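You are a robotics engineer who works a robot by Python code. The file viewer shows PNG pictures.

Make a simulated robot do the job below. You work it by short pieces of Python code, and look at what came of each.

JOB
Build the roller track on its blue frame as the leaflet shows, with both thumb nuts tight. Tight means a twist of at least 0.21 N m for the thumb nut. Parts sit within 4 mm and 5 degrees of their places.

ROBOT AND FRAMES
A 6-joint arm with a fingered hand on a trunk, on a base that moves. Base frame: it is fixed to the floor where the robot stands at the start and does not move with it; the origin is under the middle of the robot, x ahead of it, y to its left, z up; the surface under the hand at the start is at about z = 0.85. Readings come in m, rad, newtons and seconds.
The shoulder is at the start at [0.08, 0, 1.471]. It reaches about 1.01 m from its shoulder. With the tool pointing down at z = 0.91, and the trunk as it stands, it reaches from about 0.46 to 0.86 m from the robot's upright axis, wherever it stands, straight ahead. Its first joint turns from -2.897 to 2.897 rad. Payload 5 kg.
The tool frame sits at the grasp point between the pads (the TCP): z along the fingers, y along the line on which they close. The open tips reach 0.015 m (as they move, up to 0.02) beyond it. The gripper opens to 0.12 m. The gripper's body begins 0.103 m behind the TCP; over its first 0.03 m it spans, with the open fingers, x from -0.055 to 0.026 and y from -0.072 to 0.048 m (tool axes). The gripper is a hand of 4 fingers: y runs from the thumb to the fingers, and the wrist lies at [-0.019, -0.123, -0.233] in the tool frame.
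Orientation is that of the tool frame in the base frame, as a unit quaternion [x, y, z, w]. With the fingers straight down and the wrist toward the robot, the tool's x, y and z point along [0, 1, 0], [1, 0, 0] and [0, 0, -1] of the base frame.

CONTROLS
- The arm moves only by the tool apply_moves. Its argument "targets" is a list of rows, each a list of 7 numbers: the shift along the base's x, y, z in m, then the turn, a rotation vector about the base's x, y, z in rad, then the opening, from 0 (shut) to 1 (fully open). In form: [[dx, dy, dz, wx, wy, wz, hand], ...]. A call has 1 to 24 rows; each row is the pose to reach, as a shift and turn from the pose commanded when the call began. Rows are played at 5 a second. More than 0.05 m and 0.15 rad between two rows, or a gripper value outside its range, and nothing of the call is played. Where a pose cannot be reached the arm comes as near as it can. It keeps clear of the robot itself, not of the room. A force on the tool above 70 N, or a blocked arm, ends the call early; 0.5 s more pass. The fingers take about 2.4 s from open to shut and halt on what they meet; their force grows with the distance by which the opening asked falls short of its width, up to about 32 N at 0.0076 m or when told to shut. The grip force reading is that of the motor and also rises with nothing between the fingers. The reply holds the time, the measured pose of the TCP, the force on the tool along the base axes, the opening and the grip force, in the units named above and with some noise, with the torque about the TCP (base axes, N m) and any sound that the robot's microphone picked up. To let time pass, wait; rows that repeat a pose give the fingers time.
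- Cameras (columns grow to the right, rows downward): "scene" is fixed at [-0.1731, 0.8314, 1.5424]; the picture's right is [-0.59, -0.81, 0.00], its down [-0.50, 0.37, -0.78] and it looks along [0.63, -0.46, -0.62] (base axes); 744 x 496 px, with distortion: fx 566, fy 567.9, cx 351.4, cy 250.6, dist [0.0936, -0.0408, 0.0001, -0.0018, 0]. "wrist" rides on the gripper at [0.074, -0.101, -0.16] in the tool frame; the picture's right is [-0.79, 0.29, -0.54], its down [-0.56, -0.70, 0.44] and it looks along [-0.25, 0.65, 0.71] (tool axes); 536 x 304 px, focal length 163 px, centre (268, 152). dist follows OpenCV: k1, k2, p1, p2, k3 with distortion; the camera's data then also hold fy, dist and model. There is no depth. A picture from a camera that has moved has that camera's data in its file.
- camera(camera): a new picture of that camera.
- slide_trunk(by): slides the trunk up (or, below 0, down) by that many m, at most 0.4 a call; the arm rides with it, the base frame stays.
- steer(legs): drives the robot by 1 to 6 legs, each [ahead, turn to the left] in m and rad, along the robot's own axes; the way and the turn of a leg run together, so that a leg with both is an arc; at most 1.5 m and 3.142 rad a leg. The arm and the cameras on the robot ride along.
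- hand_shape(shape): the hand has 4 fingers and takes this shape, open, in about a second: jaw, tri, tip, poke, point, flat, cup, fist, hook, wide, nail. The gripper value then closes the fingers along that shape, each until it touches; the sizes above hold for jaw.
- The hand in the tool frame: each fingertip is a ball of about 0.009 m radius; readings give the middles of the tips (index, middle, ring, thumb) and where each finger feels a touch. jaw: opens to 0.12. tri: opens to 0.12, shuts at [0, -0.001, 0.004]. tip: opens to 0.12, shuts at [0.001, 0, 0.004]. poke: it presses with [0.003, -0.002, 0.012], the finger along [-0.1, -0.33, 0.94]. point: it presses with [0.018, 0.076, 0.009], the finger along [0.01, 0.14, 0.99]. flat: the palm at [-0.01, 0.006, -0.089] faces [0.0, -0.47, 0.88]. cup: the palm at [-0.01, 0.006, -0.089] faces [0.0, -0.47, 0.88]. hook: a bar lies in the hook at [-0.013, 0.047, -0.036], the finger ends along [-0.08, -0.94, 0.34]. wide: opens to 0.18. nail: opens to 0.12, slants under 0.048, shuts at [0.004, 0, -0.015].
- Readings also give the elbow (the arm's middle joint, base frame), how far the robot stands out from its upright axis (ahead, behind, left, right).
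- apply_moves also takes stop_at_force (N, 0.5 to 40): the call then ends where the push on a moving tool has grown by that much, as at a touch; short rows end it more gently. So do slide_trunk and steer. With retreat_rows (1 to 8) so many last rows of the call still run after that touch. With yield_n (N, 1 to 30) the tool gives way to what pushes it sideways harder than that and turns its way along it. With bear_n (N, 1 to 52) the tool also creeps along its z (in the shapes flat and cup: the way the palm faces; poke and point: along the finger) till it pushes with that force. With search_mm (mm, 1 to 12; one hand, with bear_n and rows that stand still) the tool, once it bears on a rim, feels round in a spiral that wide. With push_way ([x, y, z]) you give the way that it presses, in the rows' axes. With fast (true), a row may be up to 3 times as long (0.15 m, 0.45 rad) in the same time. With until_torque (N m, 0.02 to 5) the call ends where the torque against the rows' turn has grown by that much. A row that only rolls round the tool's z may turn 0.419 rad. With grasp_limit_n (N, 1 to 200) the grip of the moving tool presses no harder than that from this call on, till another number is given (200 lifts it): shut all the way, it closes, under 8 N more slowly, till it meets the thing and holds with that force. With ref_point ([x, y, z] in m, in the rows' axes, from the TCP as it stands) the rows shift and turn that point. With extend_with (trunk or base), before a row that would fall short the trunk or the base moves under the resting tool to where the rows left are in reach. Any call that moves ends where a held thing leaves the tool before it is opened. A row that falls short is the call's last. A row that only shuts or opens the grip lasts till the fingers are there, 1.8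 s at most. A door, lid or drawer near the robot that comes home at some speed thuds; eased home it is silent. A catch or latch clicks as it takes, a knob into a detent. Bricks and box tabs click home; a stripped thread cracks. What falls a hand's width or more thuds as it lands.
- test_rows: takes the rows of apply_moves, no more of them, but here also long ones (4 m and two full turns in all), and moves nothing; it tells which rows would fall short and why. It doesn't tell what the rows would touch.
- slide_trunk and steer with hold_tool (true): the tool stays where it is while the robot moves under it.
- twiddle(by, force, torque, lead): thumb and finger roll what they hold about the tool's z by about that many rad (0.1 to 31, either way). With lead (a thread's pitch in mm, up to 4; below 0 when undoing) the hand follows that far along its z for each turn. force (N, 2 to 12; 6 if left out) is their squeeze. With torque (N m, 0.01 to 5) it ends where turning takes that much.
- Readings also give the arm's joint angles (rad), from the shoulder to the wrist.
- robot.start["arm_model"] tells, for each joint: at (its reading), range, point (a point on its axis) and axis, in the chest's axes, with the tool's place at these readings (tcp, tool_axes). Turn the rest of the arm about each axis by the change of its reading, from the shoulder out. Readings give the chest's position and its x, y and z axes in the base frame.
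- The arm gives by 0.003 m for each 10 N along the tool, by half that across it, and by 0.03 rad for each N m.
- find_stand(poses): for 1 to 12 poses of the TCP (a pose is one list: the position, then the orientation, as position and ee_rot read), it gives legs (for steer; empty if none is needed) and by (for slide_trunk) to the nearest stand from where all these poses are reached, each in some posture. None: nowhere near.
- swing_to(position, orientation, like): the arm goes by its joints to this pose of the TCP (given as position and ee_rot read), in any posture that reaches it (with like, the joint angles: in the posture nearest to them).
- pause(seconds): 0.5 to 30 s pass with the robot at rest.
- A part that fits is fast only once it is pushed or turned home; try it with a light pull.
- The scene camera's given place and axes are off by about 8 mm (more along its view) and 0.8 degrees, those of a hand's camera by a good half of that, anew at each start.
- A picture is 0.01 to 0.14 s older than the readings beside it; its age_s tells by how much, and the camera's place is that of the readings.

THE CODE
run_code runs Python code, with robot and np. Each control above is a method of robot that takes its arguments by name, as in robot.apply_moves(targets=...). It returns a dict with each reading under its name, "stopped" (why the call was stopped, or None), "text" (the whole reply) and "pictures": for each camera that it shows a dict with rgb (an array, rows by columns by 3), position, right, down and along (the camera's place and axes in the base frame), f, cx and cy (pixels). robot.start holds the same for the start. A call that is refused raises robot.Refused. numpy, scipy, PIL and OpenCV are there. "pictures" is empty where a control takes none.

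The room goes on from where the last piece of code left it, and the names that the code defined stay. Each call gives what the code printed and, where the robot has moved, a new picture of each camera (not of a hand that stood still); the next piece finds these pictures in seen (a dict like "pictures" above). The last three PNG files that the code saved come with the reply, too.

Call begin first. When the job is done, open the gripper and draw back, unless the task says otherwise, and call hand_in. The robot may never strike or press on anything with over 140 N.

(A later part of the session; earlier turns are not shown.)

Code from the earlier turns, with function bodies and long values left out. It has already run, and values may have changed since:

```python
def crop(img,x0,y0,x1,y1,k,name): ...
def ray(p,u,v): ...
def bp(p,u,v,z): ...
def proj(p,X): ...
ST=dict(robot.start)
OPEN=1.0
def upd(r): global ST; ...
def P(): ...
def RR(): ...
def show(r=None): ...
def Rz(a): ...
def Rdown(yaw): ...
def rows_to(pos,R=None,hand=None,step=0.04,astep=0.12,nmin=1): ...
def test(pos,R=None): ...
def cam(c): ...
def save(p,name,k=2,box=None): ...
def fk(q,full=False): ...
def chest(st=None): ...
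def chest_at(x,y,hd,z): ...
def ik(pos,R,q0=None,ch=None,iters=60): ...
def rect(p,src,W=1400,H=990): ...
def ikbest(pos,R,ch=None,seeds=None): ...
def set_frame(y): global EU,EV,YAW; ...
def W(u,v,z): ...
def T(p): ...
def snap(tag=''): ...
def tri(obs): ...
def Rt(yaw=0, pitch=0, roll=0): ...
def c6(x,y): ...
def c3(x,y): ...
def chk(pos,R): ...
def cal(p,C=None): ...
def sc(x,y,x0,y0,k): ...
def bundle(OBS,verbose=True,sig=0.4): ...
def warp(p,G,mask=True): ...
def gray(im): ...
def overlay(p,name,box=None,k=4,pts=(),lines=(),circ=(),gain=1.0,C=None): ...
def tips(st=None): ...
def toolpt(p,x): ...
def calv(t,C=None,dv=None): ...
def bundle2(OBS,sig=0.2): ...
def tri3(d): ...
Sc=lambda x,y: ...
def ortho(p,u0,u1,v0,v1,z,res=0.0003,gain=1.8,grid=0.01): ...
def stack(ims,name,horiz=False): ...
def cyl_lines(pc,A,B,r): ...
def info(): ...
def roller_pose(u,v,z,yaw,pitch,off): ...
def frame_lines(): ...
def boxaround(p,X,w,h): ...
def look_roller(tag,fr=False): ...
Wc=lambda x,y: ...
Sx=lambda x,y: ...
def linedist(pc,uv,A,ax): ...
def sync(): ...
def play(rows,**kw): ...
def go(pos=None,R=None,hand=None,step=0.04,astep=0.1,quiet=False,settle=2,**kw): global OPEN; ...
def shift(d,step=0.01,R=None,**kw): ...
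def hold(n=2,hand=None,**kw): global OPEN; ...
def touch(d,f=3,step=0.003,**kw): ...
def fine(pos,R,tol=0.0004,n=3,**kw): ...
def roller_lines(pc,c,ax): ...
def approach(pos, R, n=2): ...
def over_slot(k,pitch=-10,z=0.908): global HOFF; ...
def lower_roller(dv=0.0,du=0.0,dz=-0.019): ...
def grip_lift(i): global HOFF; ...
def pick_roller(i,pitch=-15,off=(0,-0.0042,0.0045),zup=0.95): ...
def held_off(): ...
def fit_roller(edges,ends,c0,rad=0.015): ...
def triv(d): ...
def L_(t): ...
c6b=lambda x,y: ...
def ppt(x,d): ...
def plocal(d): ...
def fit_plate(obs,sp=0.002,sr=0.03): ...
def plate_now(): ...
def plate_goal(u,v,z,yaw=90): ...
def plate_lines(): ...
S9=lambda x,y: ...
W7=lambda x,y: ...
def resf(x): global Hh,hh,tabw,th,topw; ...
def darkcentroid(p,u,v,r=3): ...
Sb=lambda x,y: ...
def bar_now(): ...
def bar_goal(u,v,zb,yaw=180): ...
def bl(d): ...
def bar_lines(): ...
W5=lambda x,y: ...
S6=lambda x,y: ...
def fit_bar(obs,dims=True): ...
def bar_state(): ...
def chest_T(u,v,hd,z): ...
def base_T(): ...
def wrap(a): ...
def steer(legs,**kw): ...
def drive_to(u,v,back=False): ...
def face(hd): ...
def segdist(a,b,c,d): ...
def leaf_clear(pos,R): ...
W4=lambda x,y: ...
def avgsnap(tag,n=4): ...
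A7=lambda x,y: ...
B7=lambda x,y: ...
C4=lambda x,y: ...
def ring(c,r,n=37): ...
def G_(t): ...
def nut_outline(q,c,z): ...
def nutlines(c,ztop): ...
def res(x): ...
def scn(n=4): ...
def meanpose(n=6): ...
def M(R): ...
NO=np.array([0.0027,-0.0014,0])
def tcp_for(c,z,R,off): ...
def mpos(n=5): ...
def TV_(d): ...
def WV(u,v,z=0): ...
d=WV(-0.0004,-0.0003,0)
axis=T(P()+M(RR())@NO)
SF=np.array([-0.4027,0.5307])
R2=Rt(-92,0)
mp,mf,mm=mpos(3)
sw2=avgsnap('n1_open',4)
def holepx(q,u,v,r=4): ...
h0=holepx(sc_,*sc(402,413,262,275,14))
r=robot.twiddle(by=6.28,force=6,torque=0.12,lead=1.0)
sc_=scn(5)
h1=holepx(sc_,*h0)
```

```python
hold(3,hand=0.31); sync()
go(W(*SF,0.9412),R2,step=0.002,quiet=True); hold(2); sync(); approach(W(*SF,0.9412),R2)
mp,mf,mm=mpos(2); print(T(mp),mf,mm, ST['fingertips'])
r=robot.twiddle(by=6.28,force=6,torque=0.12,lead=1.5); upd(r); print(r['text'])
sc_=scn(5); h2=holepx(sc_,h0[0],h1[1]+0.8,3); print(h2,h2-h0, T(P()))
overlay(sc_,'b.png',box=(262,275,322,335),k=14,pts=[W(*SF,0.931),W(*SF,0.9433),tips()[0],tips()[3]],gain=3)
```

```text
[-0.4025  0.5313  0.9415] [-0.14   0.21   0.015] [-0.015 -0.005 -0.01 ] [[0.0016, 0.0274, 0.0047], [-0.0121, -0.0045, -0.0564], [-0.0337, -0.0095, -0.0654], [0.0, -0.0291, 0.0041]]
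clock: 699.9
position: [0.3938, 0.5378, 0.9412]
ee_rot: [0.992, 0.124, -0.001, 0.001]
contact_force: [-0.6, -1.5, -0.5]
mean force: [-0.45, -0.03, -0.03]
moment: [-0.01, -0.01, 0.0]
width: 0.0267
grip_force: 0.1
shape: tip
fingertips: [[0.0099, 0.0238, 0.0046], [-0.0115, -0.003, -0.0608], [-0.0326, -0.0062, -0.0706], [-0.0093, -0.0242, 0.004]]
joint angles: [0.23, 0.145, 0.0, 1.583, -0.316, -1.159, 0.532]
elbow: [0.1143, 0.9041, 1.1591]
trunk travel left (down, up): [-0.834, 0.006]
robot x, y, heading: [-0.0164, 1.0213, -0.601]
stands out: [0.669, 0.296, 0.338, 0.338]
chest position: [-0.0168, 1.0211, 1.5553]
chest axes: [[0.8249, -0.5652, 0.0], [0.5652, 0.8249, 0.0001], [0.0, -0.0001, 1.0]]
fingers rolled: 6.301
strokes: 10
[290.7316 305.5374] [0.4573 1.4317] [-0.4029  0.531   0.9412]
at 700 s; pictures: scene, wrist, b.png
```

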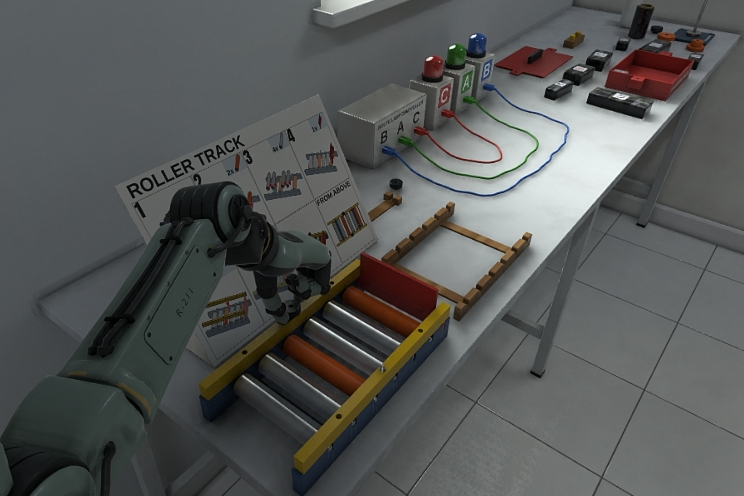

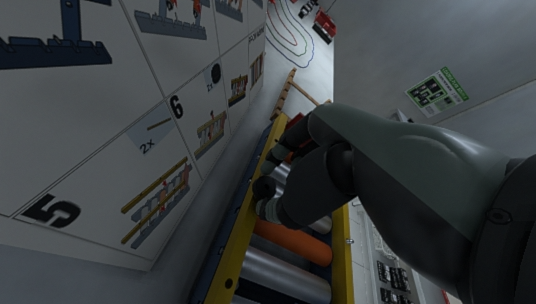

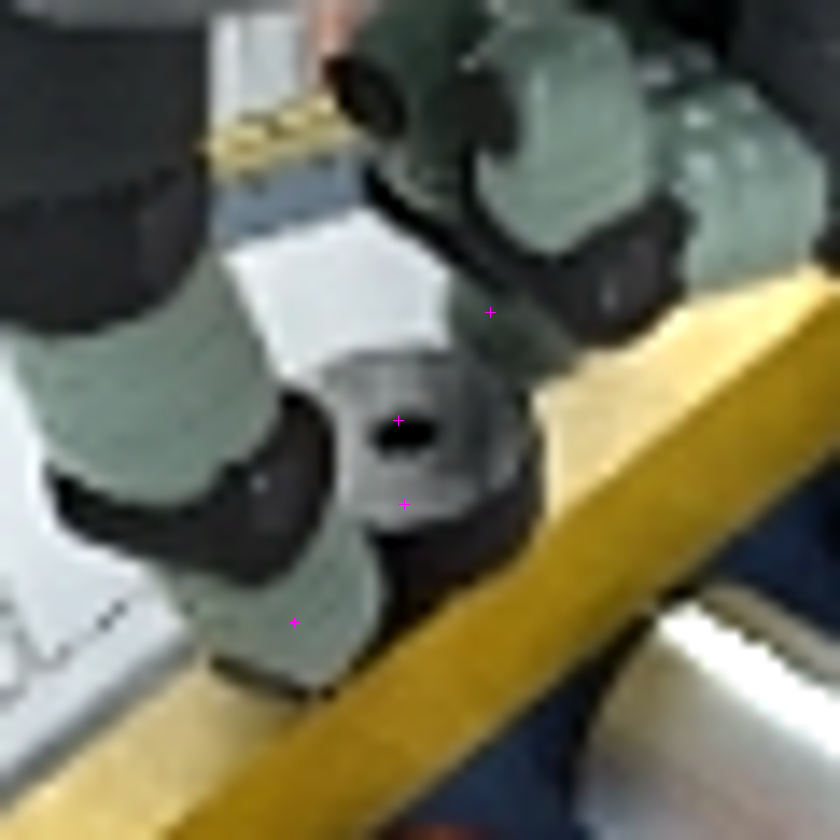

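```python
hold(3,hand=0.31); sync()
go(W(*SF,0.9393),R2,step=0.002,quiet=True); hold(2); sync(); approach(W(*SF,0.9393),R2)
mp,mf,mm=mpos(2); print(T(mp),mf,mm, ST['fingertips'])
r=robot.twiddle(by=15,force=6,torque=0.10,lead=0.8); upd(r); print(r['text'])
sc_=scn(5); h3=holepx(sc_,h2[0],h2[1]+0.8,3); print(h3,h3-h0, T(P()))
overlay(sc_,'b.png',box=(262,275,322,335),k=14,pts=[W(*SF,0.931),W(*SF,0.9433),tips()[0],tips()[3]],gain=3)
```

```text
[-0.4027  0.5305  0.9387] [ 0.21   0.005 -0.07 ] [-0.025 -0.01   0.02 ] [[0.0004, 0.0288, 0.0055], [-0.0103, -0.004, -0.0556], [-0.0328, -0.0084, -0.0658], [0.0005, -0.029, 0.0036]]
clock: 744.5
position: [0.3945, 0.5376, 0.9344]
ee_rot: [1.0, -0.02, 0.005, 0.004]
contact_force: [-0.3, 0.2, 1.0]
mean force: [0.06, 0.06, 0.87]
moment: [-0.04, 0.0, 0.01]
width: 0.0348
grip_force: 0.1
shape: tip
fingertips: [[0.0003, 0.0244, 0.004], [-0.012, -0.003, -0.0697], [-0.0331, -0.0048, -0.0783], [-0.0016, -0.0273, 0.0026]]
touch: [[0.0054, 0.0272, 0.0149], -, -, -]
joint angles: [0.162, 0.183, 0.0, 1.515, -0.494, -1.264, 0.897]
elbow: [0.1321, 0.8991, 1.1616]
trunk travel left (down, up): [-0.834, 0.006]
robot x, y, heading: [-0.0164, 1.0213, -0.601]
stands out: [0.66, 0.296, 0.338, 0.338]
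chest position: [-0.0168, 1.0211, 1.5553]
chest axes: [[0.8249, -0.5653, 0.0], [0.5653, 0.8249, 0.0], [0.0, 0.0, 1.0]]
fingers rolled: 6.231
strokes: 11
stopped: the twist at the wrist rose to the torque asked for
[290.4089 306.0207] [0.1346 1.915 ] [-0.4025  0.5316  0.9344]
at 745 s; pictures: scene, wrist, b.png
```

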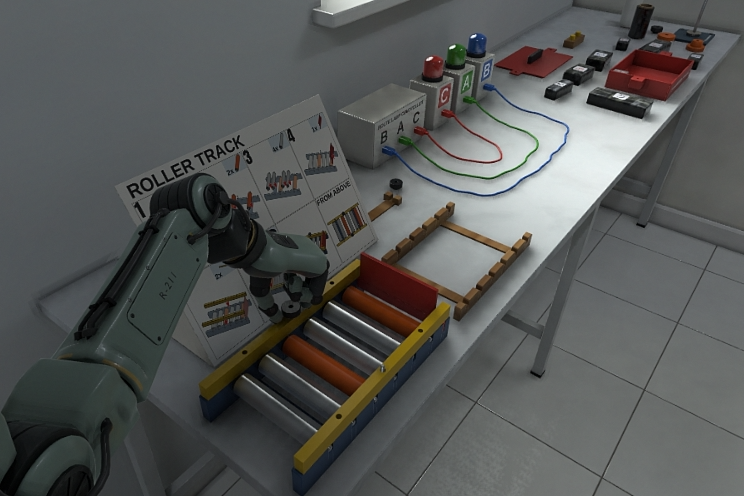

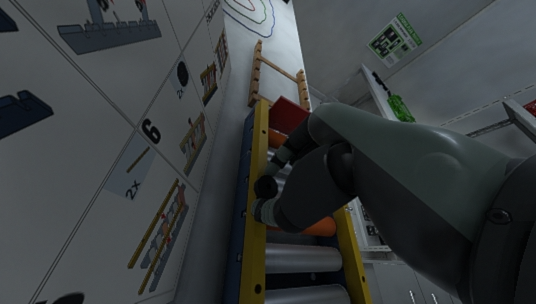

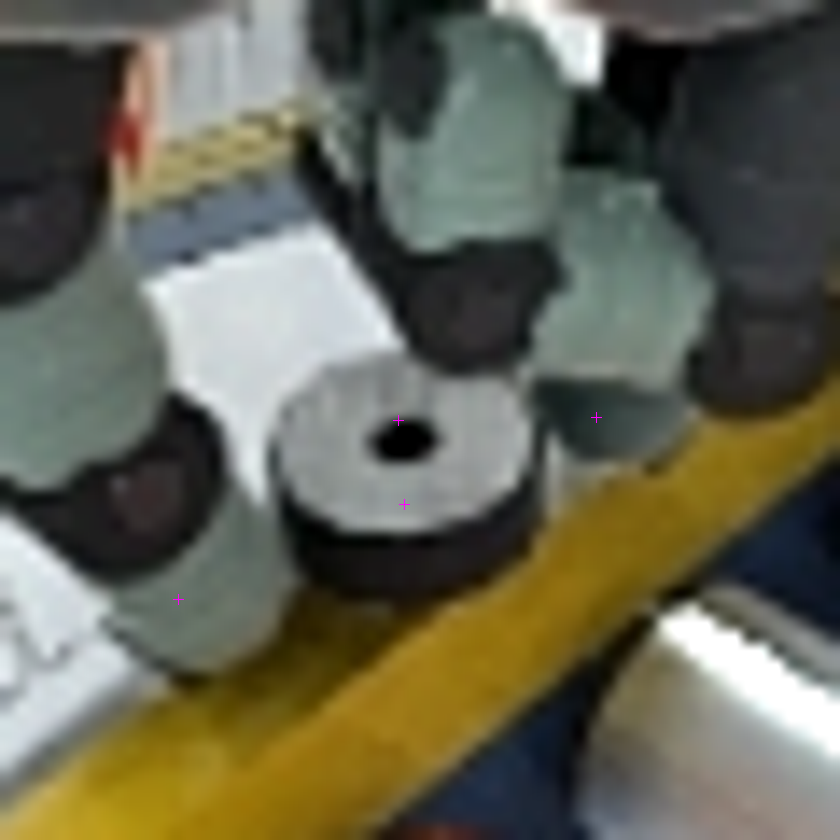

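```python
sync(); print(OPEN)
r=play([[0,0,0.002,0,0,0,0.33],[0,0,0.004,0,0,0,0.33],[0,0,0.004,0,0,0,0.33]]); hold(2); sync()
R3=Rt(-72,0)
SF=np.array([-0.4027,0.5308])
go(W(*SF,0.9392),R3,step=0.003,astep=0.06,quiet=True); hold(2); sync(); approach(W(*SF,0.9392),R3)
mp,mf,mm0=mpos(6); print(T(mp),mf,mm0, ST.get('touch'))
hold(8,hand=0.0,grasp_limit_n=25)
mp,mf,mm=mpos(4); print(T(mp),TV_(mf),mm, ST.get('touch'),ST['width'],ST['grip_force'],ST['fingertips'])
sc_=scn(4)
overlay(sc_,'b.png',box=(262,275,322,335),k=14,pts=[W(*SF,0.931),tips()[0],tips()[3]],gain=3)
sw2=avgsnap('n1_grip',4)
overlay(sw2,'c.png',box=(230,160,295,220),k=14,pts=[tips()[0],tips()[3]],gain=3)
```

```text
0.31
[-0.4023  0.531   0.9391] [-0.0433 -0.04    0.1167] [0.0033 0.0133 0.    ] None
[-0.4026  0.5307  0.939 ] [ 0.0161 -2.1074 -0.0925] [-0.025  -0.015  -0.0975] [[0.0017, 0.0152, 0.004], None, None, [-0.0007, -0.0136, 0.0028]] 0.0249 25.2 [[0.001, 0.0203, 0.0039], [-0.0116, -0.003, -0.0703], [-0.0331, -0.0048, -0.077], [0.0019, -0.021, 0.0025]]
at 761 s; pictures: scene, wrist, b.png, c.png
```

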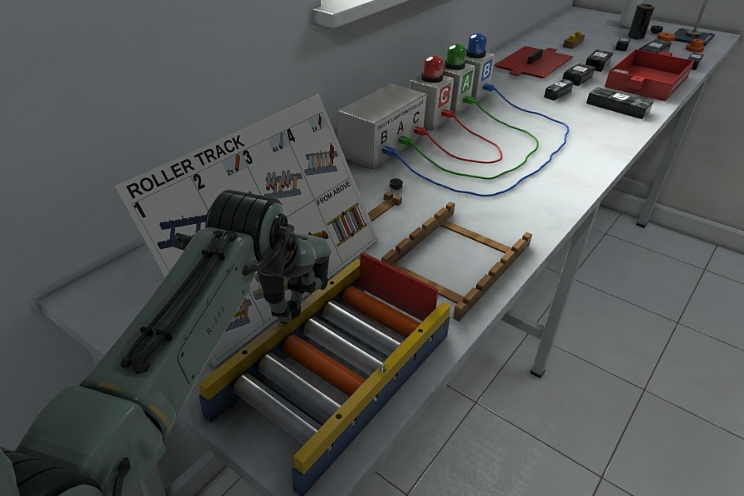

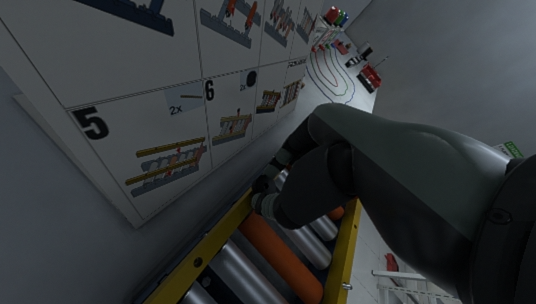

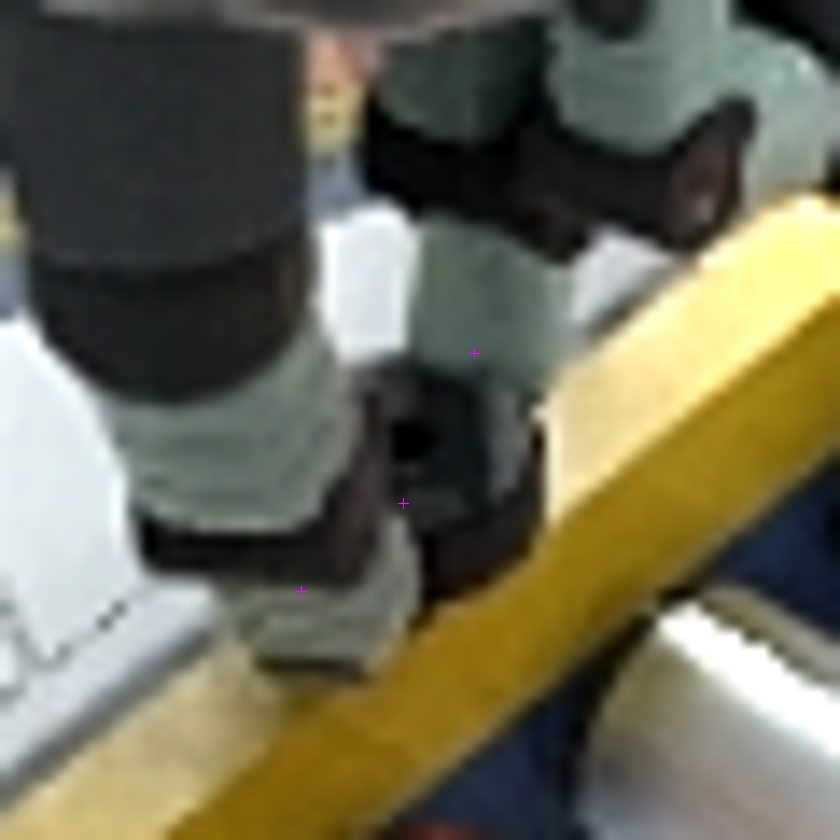

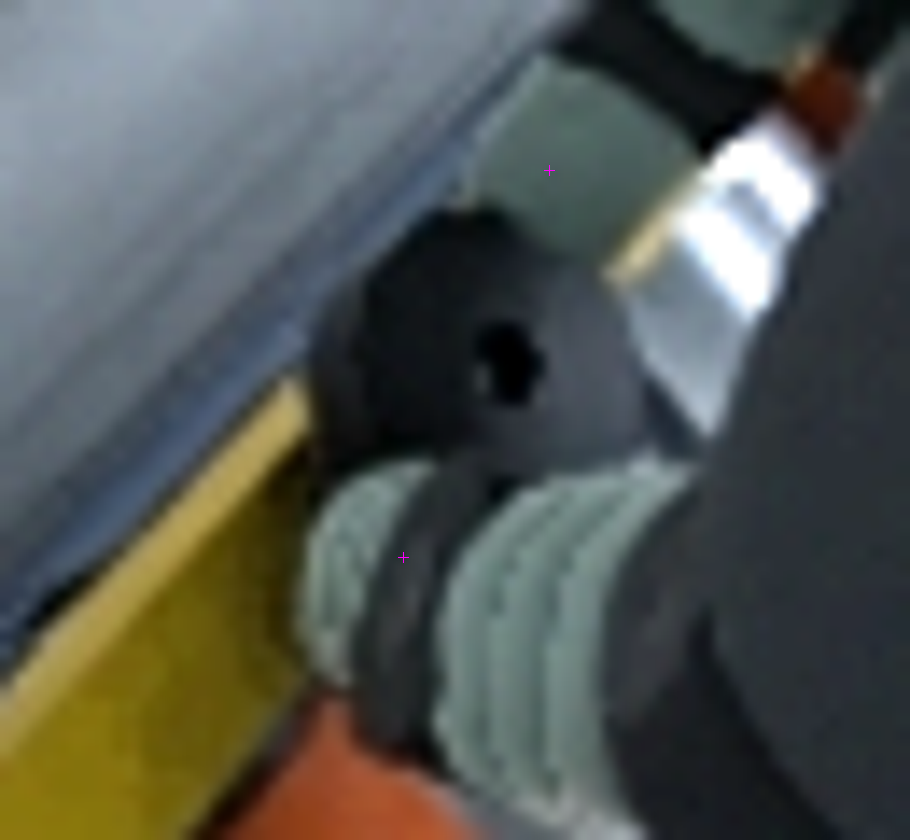

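```python
def yawnow():
    y=M(RR())[:,1]; t=TV_(y); return np.degrees(np.arctan2(-t[0],t[1]))
def snd(): return [l for l in ST['text'].split('\n') if any(w in l.lower() for w in ('sound','hear','crack','click','thud'))]
def tighten(target=0.29,step=0.035,nmax=20):
    for i in range(nmax):
        r=play([[0,0,0,0,0,-step,0.0]]*3)
        s0=snd(); st=ST['stopped']
        ms=[ST['moment'][2]]
        mp,mf,mm=mpos(3); mz=(3*mm[2]+ms[0])/4
        print(i,'yaw %.1f'%yawnow(),np.round(T(mp),4),'F',np.round(TV_(mf),1),'Mz %.3f'%mz,'w',ST['width'],'tipx',ST['fingertips'][0][0],ST['fingertips'][3][0],st,s0+snd())
        if mz>=target or st or s0 or np.linalg.norm(mf)>7: break
        if mz>target-0.06: step=min(step,0.02)
tighten(0.28,0.035,14)
```

```text
0 yaw -74.1 [-0.4025  0.5307  0.9391] F [-1.2 -0.3 -0.9] Mz -0.065 w 0.0243 tipx 0.001 0.0004 None []
1 yaw -75.7 [-0.4025  0.531   0.9391] F [-1.3  0.2 -0.8] Mz -0.018 w 0.0242 tipx 0.001 0.0004 None []
2 yaw -77.8 [-0.402   0.5299  0.9392] F [-1.4 -1.8 -2.5] Mz -0.025 w 0.0231 tipx 0.0026 -0.0002 None []
3 yaw -79.8 [-0.402   0.5298  0.9391] F [-0.1 -3.3 -1.3] Mz 0.038 w 0.023 tipx 0.0028 0.0008 None []
4 yaw -81.5 [-0.4022  0.5294  0.9393] F [-0.4 -3.7 -1.1] Mz 0.140 w 0.0228 tipx 0.004 0.0015 None []
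5 yaw -83.6 [-0.4023  0.5297  0.9399] F [-1.9 -4.1 -0.7] Mz 0.195 w 0.0228 tipx 0.0034 0.0015 None []
6 yaw -85.3 [-0.4025  0.5298  0.9402] F [ 0.1 -3.3 -1. ] Mz 0.235 w 0.0226 tipx 0.004 0.0015 None []
7 yaw -86.8 [-0.4022  0.5294  0.9402] F [-1.3 -1.7 -0.8] Mz 0.250 w 0.0227 tipx 0.0035 0.0029 None []
8 yaw -88.0 [-0.4024  0.5295  0.9402] F [-0.1 -2.6 -0.5] Mz 0.230 w 0.0227 tipx 0.0035 0.0029 None []
9 yaw -89.0 [-0.4026  0.5297  0.9403] F [-0.1 -2.9 -0.7] Mz 0.260 w 0.0227 tipx 0.0035 0.0029 None []
10 yaw -90.0 [-0.4028  0.5305  0.9402] F [-0.9 -1.9 -0.4] Mz 0.258 w 0.0226 tipx 0.0007 0.0042 None []
11 yaw -91.3 [-0.4028  0.5308  0.9402] F [-1.4 -0.3 -0.7] Mz 0.182 w 0.0227 tipx 0.0019 0.0024 None []
12 yaw -92.8 [-0.4028  0.5309  0.94  ] F [-0.4  3.1  0. ] Mz 0.125 w 0.0227 tipx 0.0019 0.0024 None []
13 yaw -93.7 [-0.4029  0.5311  0.94  ] F [-0.4  3.2 -0.1] Mz 0.122 w 0.0227 tipx 0.0019 0.0013 None []
at 794 s; pictures: scene, wrist
```

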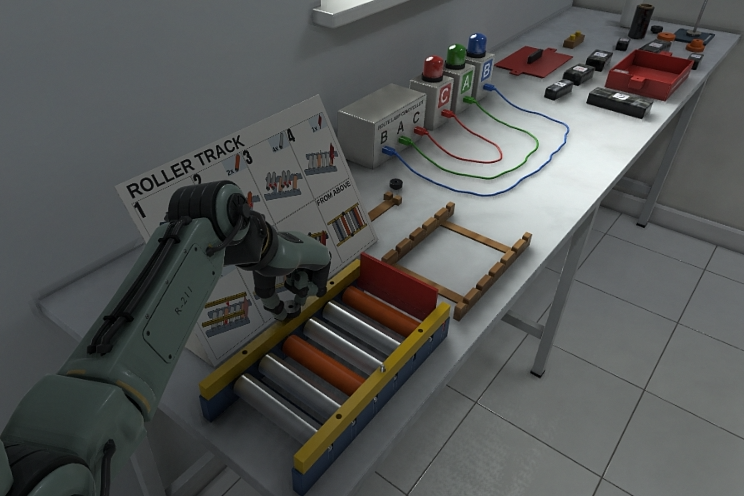

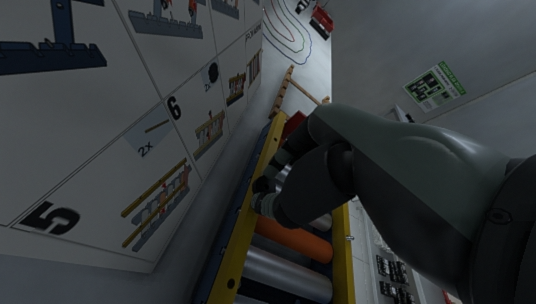

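```python
print(ST['text'])
sc_=scn(4)
overlay(sc_,'b.png',box=(262,275,322,335),k=14,pts=[W(*SF,0.931),tips()[0],tips()[3]],gain=3)
sw3=avgsnap('n1_grip2',6)
overlay(sw3,'c.png',box=(230,160,295,220),k=14,pts=[tips()[0],tips()[3]],gain=4)
```

```text
clock: 793.7
position: [0.3939, 0.5378, 0.94]
ee_rot: [0.994, 0.112, -0.001, -0.001]
contact_force: [3.0, 1.4, 0.8]
mean force: [3.28, 0.99, -0.32]
moment: [-0.01, 0.02, 0.13]
width: 0.0227
grip_force: 24.8
shape: tip
fingertips: [[0.0019, 0.0191, 0.0044], [-0.0116, -0.003, -0.0703], [-0.0331, -0.0048, -0.077], [0.0013, -0.0209, 0.0037]]
touch: [[0.0023, 0.0143, 0.0036], -, -, [0.0012, -0.0138, 0.0032]]
joint angles: [0.227, 0.147, 0.0, 1.581, -0.328, -1.169, 0.562]
elbow: [0.1149, 0.903, 1.1574]
trunk travel left (down, up): [-0.834, 0.006]
robot x, y, heading: [-0.0164, 1.0213, -0.601]
stands out: [0.664, 0.296, 0.338, 0.338]
chest position: [-0.015, 1.0206, 1.5555]
chest axes: [[0.8249, -0.5652, -0.0006], [0.5652, 0.8249, -0.0002], [0.0006, -0.0001, 1.0]]
at 794 s; pictures: b.png, c.png
```

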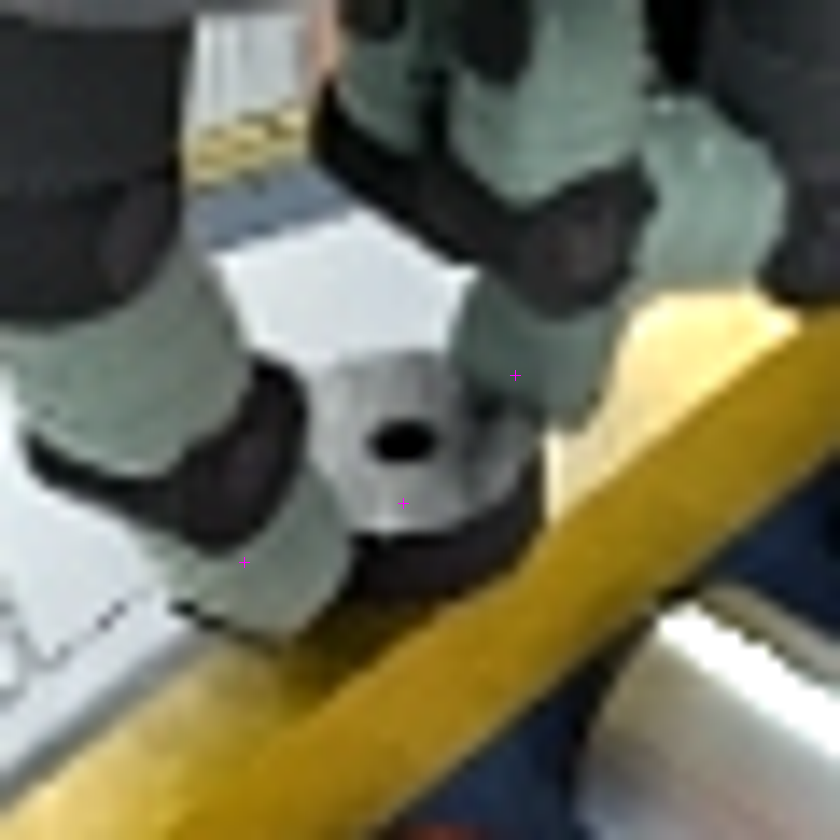

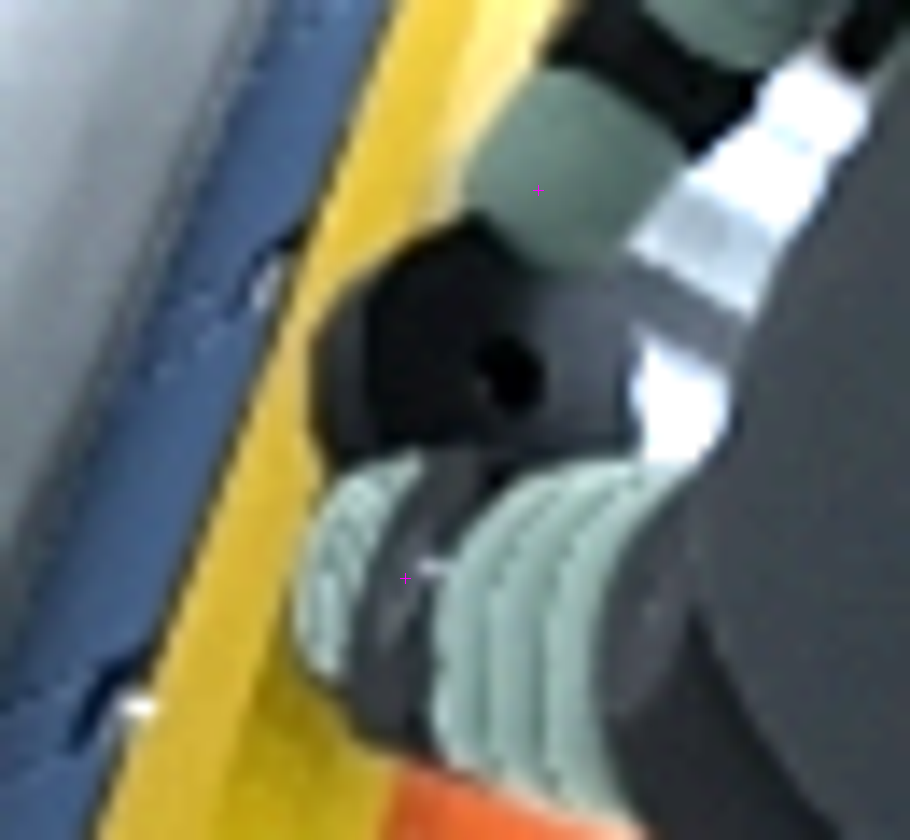

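```python
hold(7,hand=0.42); sync(); info()
R2=Rt(-85,0)
go(W(*SF,0.9385),R2,step=0.003,astep=0.05,quiet=True); hold(2); sync(); approach(W(*SF,0.9385),R2)
info()
def nutview(tag,c,ztop,n=8):
    q=avgsnap(tag,n); pc=cal(q)
    im=ortho(pc if False else q,c[0]-0.025,c[0]+0.025,c[1]-0.025,c[1]+0.025,ztop,res=0.0001,gain=4,grid=0)
    return q,im
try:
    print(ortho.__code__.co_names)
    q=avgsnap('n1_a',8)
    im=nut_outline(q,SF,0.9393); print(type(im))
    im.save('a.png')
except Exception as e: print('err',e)
overlay(q,'c.png',box=(240,165,290,210),k=18,gain=4)
sc_=scn(8); ha=holepx(sc_,h3[0],h3[1],3); print(ha-h0)
overlay(sc_,'b.png',box=(272,290,310,325),k=22,gain=3)
```

```text
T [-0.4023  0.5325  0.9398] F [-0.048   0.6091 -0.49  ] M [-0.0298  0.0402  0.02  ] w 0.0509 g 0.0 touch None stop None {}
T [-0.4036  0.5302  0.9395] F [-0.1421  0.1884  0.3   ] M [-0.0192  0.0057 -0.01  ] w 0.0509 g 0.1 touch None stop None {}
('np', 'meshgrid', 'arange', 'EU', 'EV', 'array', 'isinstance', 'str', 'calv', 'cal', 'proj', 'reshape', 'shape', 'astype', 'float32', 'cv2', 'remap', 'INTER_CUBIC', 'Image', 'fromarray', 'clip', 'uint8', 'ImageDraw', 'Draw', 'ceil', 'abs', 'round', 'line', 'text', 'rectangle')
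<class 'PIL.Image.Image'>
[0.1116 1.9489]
at 802 s; pictures: scene, wrist, a.png, c.png, b.png
```

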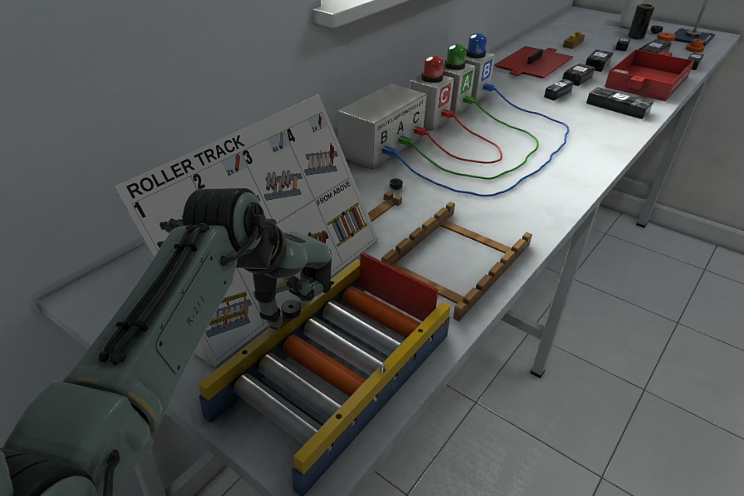

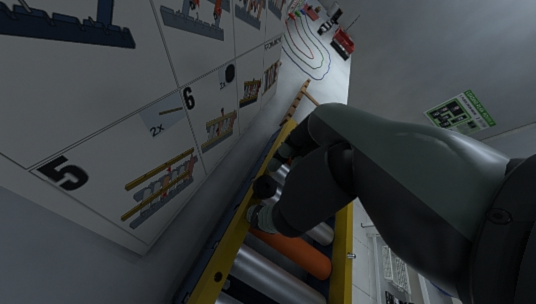

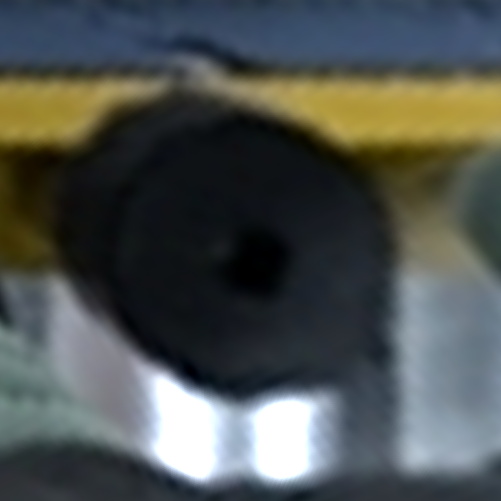

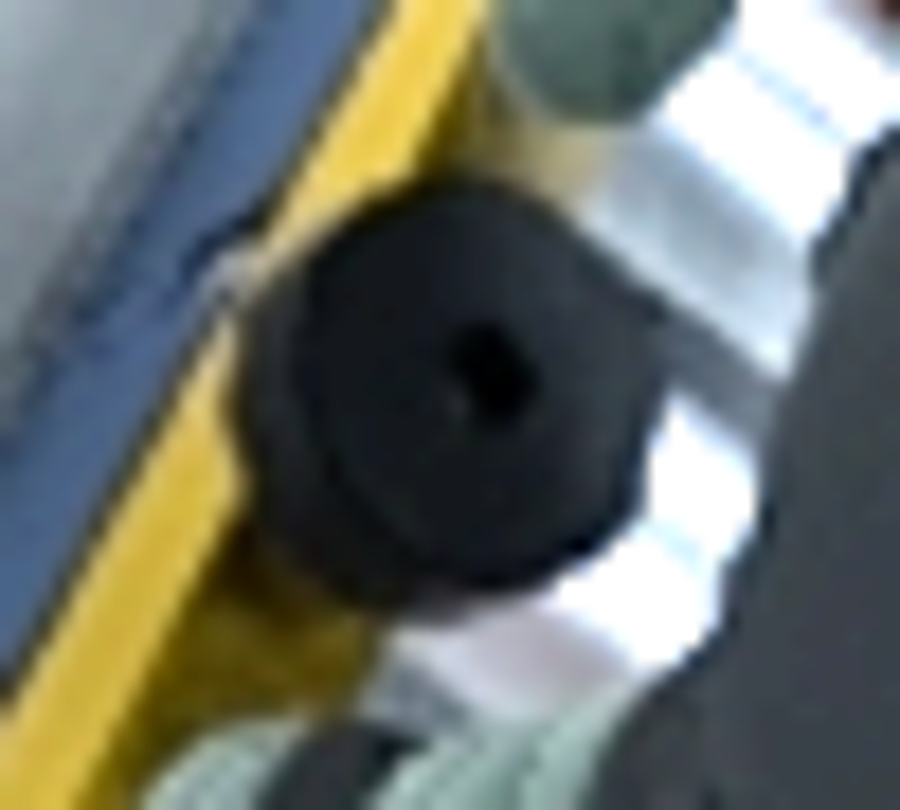

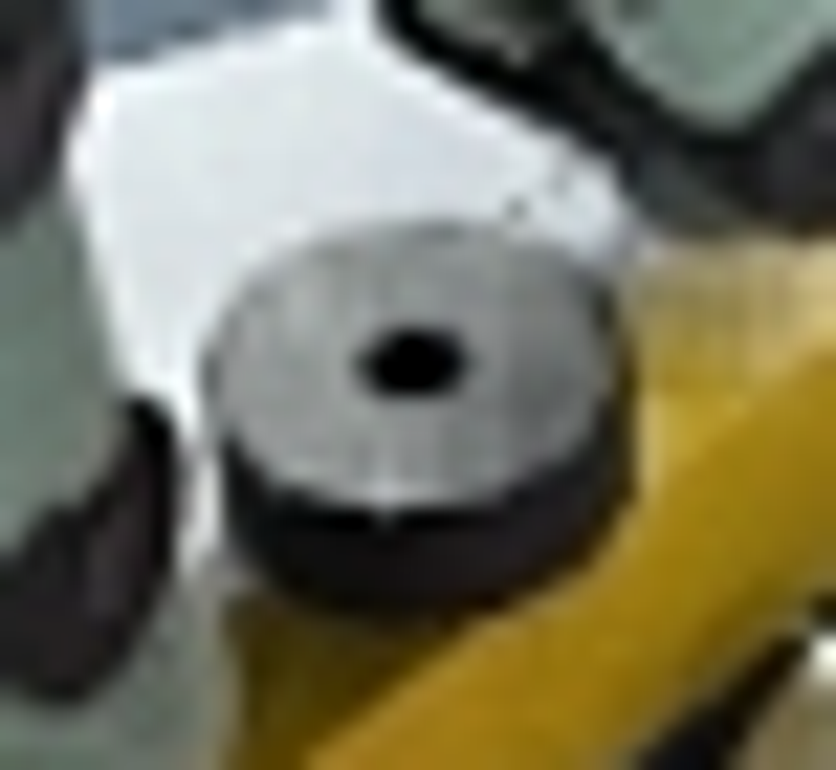

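```python
hold(4,hand=0.31,grasp_limit_n=200); sync()
mp,mf,mm0=mpos(2); print(T(mp),mm0,yawnow())
r=robot.twiddle(by=2.0,force=12,torque=0.30,lead=1.25); upd(r); print(r['text']); print(T(P()),yawnow())
sc_=scn(8); hb=holepx(sc_,h3[0],h3[1],3); print(hb-h0)
overlay(sc_,'b.png',box=(272,290,310,325),k=22,gain=3)
```

```text
[-0.4036  0.5302  0.9395] [ 0.005 -0.005 -0.005] -85.17043631688438
clock: 831.6
position: [0.3968, 0.5346, 0.9342]
ee_rot: [0.99, -0.137, 0.003, 0.006]
contact_force: [-0.9, 1.2, 0.4]
mean force: [-0.07, 0.02, 0.15]
moment: [0.03, -0.02, 0.0]
width: 0.0399
grip_force: 0.0
shape: tip
fingertips: [[0.0002, 0.0281, 0.0051], [-0.0105, -0.0041, -0.0557], [-0.0325, -0.0073, -0.0661], [0.0001, -0.0291, 0.0032]]
joint angles: [0.117, 0.244, 0.0, 1.429, -0.593, -1.388, 1.155]
elbow: [0.1513, 0.8849, 1.168]
trunk travel left (down, up): [-0.834, 0.006]
robot x, y, heading: [-0.0164, 1.0213, -0.601]
stands out: [0.663, 0.296, 0.338, 0.338]
chest position: [-0.0155, 1.0214, 1.5554]
chest axes: [[0.8249, -0.5652, 0.0], [0.5652, 0.8249, 0.0], [0.0, 0.0, 1.0]]
fingers rolled: 1.78
strokes: 4
stopped: the twist at the wrist rose to the torque asked for
[-0.399   0.533   0.9342] -122.3599502625197
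[0.4513 1.4165]
at 832 s; pictures: scene, wrist, b.png
```

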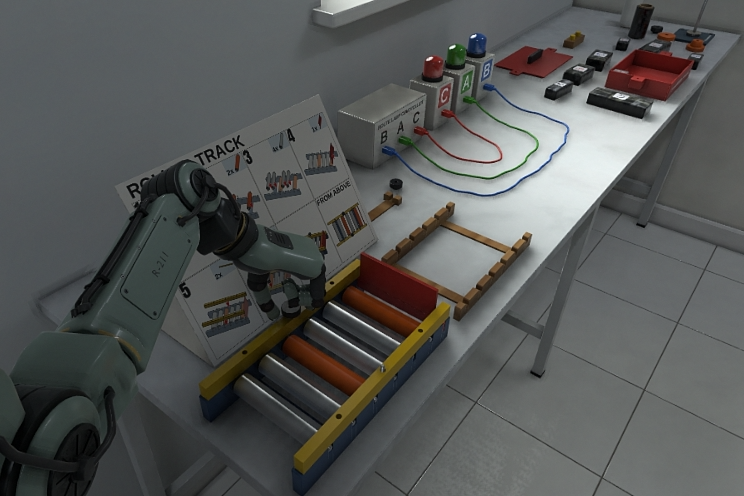

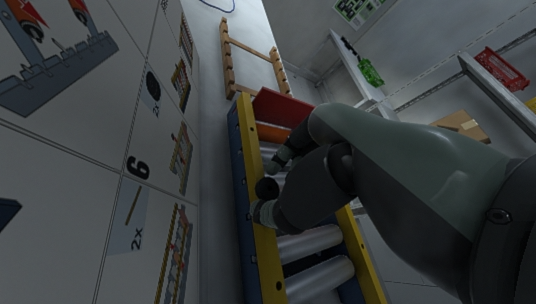

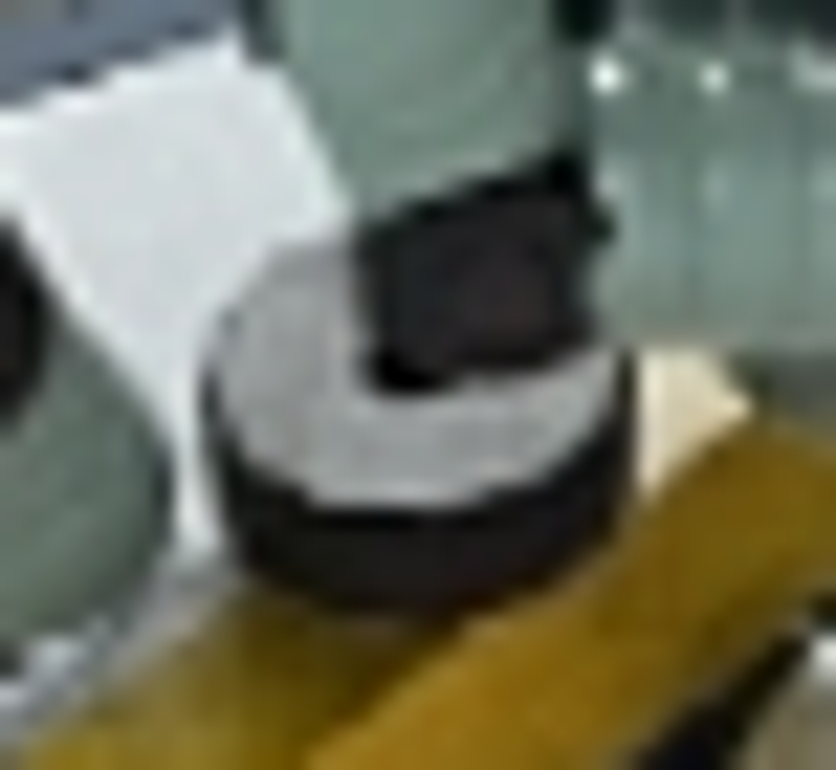

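```python
sync()
play([[0,0,0.003,0,0,0,0.35],[0,0,0.006,0,0,0,0.35],[0,0,0.006,0,0,0,0.35]]); hold(2); sync()
R3=Rt(-70,0)
SF=np.array([-0.4026,0.5308])
go(W(*SF,0.9385),R3,step=0.003,astep=0.06,quiet=True); hold(2); sync(); approach(W(*SF,0.9385),R3)
mp,mf,mm0=mpos(4); print(T(mp),mf,mm0, ST.get('touch'))
hold(8,hand=0.0,grasp_limit_n=200)
mp,mf,mm=mpos(3); print(T(mp),TV_(mf),mm, ST.get('touch'),ST['width'],ST['grip_force'],ST['fingertips'])
SOUNDS=[]
def mpos(n=5):
    ps=[];fs=[];ms=[]
    for i in range(n):
        r=robot.pause(seconds=0.5); upd(r); ps.append(r['position']); ms.append(r['moment']); fs.append(r.get('mean force',r['contact_force']))
        if snd(): SOUNDS.append(snd()); print('SOUND',snd())
    return np.mean(ps,0),np.mean(fs,0),np.mean(ms,0)
def tighten(target=0.29,step=0.05,nmax=20):
    for i in range(nmax):
        r=play([[0,0,0,0,0,-step,0.0]]*2)
        s0=snd(); st=ST['stopped']
        ms=[ST['moment'][2]]
        mp,mf,mm=mpos(2); mz=(2*mm[2]+ms[0])/3
        print(i,'yaw %.1f'%yawnow(),np.round(T(mp),4),'F',np.round(TV_(mf),1),'Mz %.3f'%mz,'w',ST['width'],'touch',[t for t in ST.get('touch') or [] if t],st,s0+snd())
        if mz>=target or st or s0 or np.linalg.norm(mf)>8: break
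        if mz>target-0.08: step=min(step,0.03)
tighten(0.28,0.05,14)
```

```text
[-0.4011  0.531   0.9389] [ 0.22  -0.025 -0.065] [ 0.     -0.0025 -0.0025] None
[-0.4011  0.5311  0.9385] [-0.4288  0.1835  0.0733] [ 0.     -0.0167  0.0333] [[0.0012, 0.014, 0.0045], None, None, [-0.0003, -0.0138, 0.0031]] 0.0201 32.0 [[0.001, 0.0183, 0.0047], [-0.0111, -0.0019, -0.0686], [-0.0335, -0.0057, -0.0777], [-0.0002, -0.0205, 0.0031]]
0 yaw -72.4 [-0.4013  0.5316  0.9384] F [-0.6  0.4  0.2] Mz 0.067 w 0.0198 touch [[-0.0004, 0.0143, 0.0052], [0.0003, -0.0141, 0.0028]] None []
1 yaw -75.5 [-0.4015  0.531   0.9384] F [-1.2  1.1  0.3] Mz 0.170 w 0.019 touch [[0.0029, 0.0131, 0.0046], [0.0002, -0.0141, 0.003]] None []
2 yaw -78.0 [-0.4019  0.5307  0.9384] F [-0.4 -0.3 -0.2] Mz 0.217 w 0.019 touch [[0.0014, 0.0142, 0.0057], [-0.0001, -0.014, 0.0035]] None []
3 yaw -79.8 [-0.4021  0.5311  0.9384] F [ 1.8 -0.7  0.4] Mz 0.323 w 0.0185 touch [[-0.0004, 0.0133, 0.0048], [-0.0005, -0.0149, 0.0036]] None []
at 855 s; pictures: scene, wrist
```

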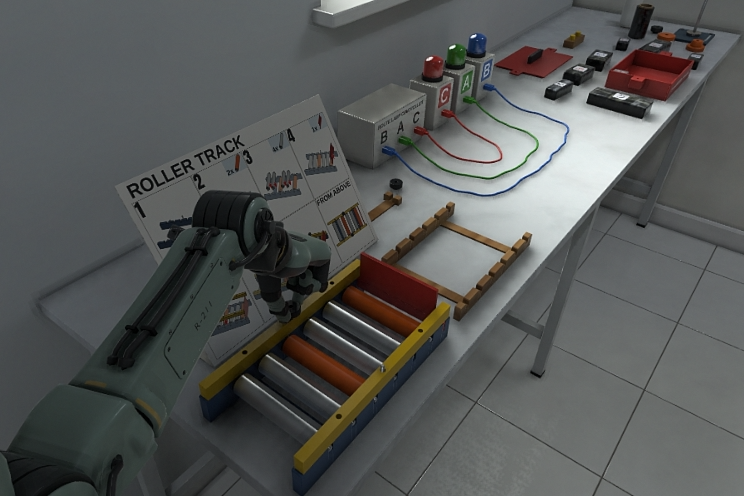

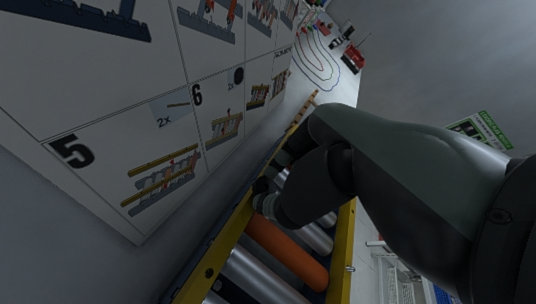

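```python
mp,mf,mm=mpos(4); print('held twist',mm,TV_(mf))
hold(8,hand=0.42); sync(); info()
go(W(*SF,0.96),step=0.005,quiet=True)
go(W(-0.42,0.50,1.02),Rt(-90,0),quiet=True); hold(2); sync(); info()
sc_=scn(6); hc=holepx(sc_,h3[0],h3[1],3); print(hc-h0)
overlay(sc_,'b.png',box=(180,240,470,496),k=3,gain=1.8,lines=frame_lines())
q=avgsnap('after_n1',4)
overlay(q,'a.png',box=(130,90,400,304),k=4,gain=2)
```

```text
held twist [-0.005  -0.0225  0.3225] [ 2.0048 -1.4481  0.07  ]
T [-0.4026  0.5312  0.9384] F [ 0.3876 -0.3451  0.18  ] M [ 0.0114  0.0383 -0.01  ] w 0.0507 g 0.0 touch None stop None {}
T [-0.4179  0.4996  1.0194] F [ 0.1517 -0.1913  0.16  ] M [ 0.0039 -0.022   0.02  ] w 0.0507 g 0.0 touch None stop None {}
[0.1056 1.9375]
at 863 s; pictures: scene, wrist, b.png, a.png
```

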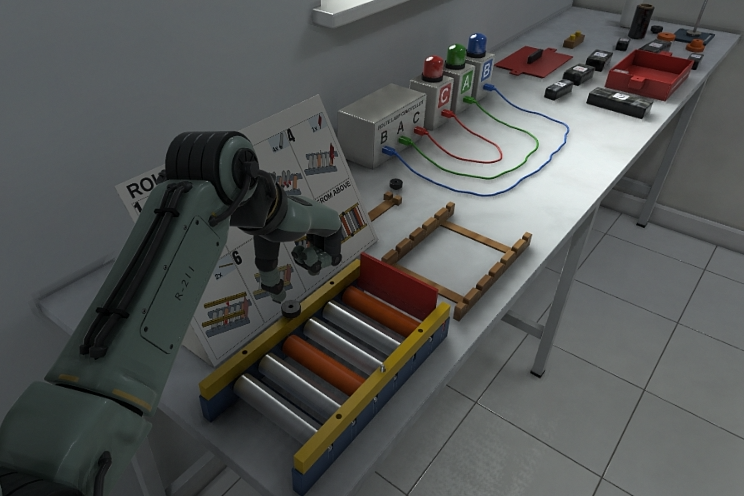

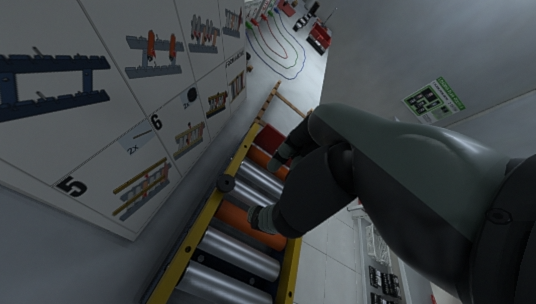

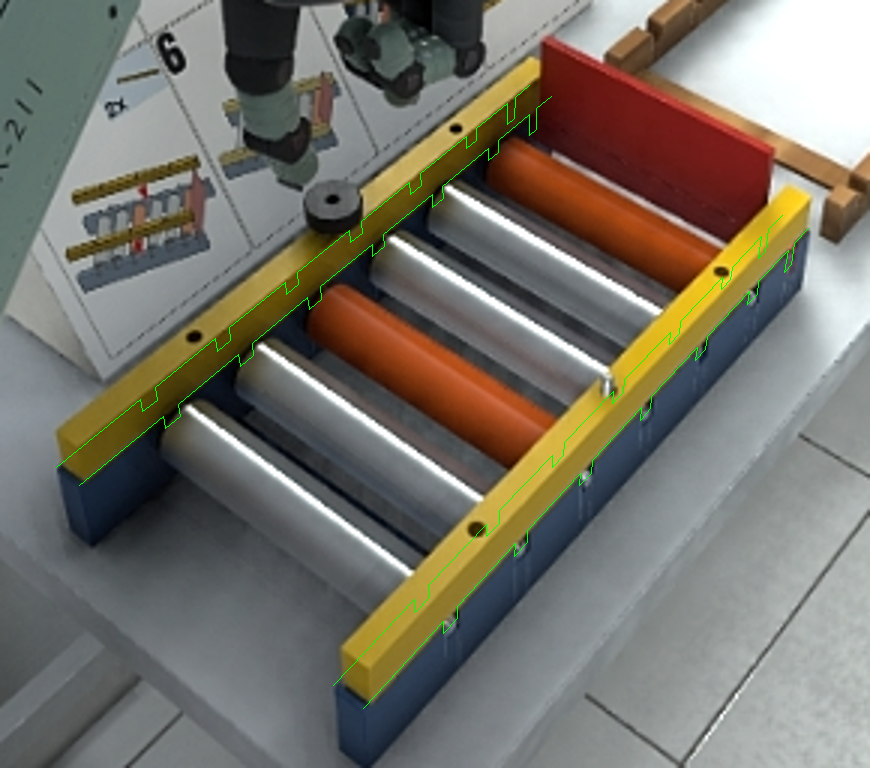

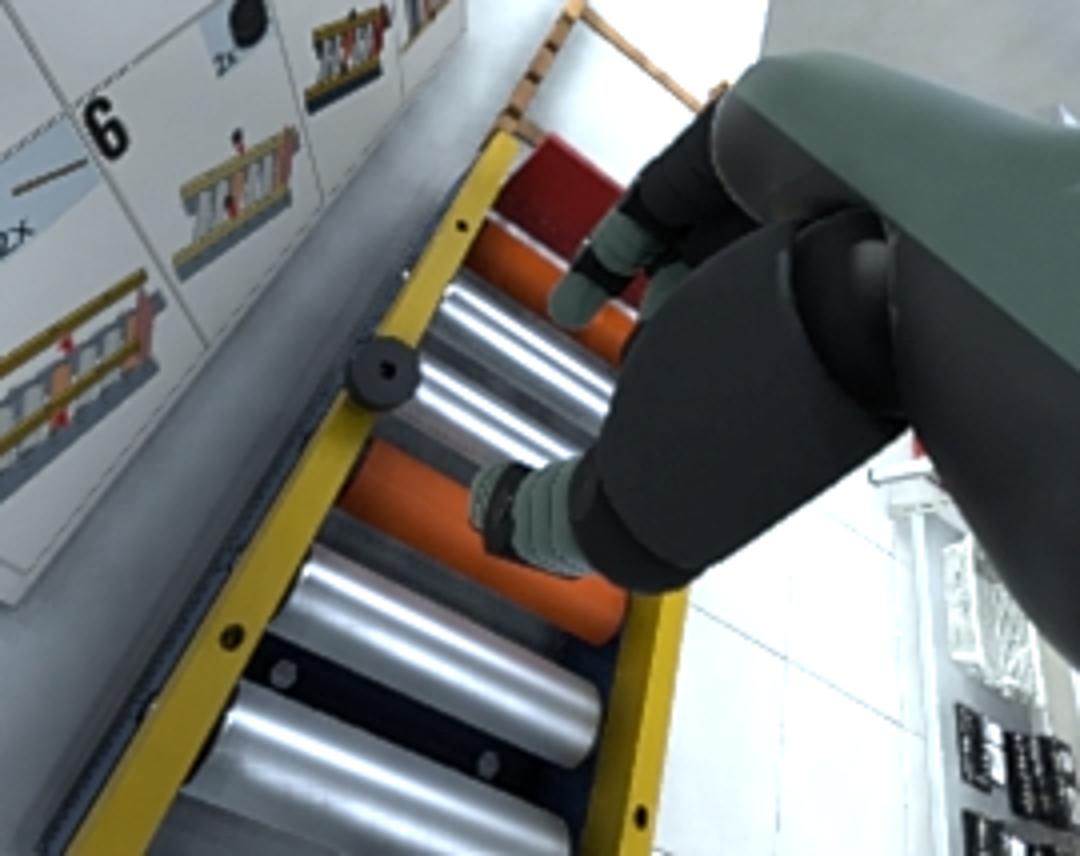

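```python
bu,bv,bh=base_T()
def rel(rad,ang,z): 
    a=np.radians(bh+ang); return (bu-rad*np.sin(a),bv+rad*np.cos(a),z)
for p,y in [((-0.50,0.49,1.10),-70),((-0.60,0.54,1.11),-55),(rel(0.46,17,1.11),bh+17),(rel(0.45,35,1.11),bh+35)]:
    print(np.round(p,3),y,chk(W(*p),Rt(y,0)),leaf_clear(W(*p),Rt(y,0)))
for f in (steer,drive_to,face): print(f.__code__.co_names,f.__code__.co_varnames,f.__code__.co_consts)
```

```text
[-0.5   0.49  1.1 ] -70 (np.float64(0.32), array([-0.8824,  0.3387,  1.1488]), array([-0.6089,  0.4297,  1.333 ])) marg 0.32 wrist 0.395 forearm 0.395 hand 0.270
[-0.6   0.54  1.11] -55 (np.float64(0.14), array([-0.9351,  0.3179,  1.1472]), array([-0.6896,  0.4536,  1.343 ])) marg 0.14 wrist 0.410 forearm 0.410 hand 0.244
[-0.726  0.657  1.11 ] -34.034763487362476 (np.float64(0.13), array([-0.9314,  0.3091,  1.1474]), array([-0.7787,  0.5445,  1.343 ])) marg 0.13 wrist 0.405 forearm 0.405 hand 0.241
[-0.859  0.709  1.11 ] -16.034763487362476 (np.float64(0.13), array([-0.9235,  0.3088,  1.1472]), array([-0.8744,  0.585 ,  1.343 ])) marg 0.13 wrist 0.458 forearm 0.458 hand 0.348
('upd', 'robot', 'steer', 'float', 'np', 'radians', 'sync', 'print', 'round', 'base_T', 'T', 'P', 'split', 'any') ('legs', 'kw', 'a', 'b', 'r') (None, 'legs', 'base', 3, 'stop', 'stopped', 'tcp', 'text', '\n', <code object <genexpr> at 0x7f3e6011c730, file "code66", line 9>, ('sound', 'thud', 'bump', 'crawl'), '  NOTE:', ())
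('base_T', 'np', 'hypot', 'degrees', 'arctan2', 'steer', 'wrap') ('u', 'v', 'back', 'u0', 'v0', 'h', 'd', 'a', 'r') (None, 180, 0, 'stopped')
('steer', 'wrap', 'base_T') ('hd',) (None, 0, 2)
at 863 s; pictures: none, as the robot has not moved
```

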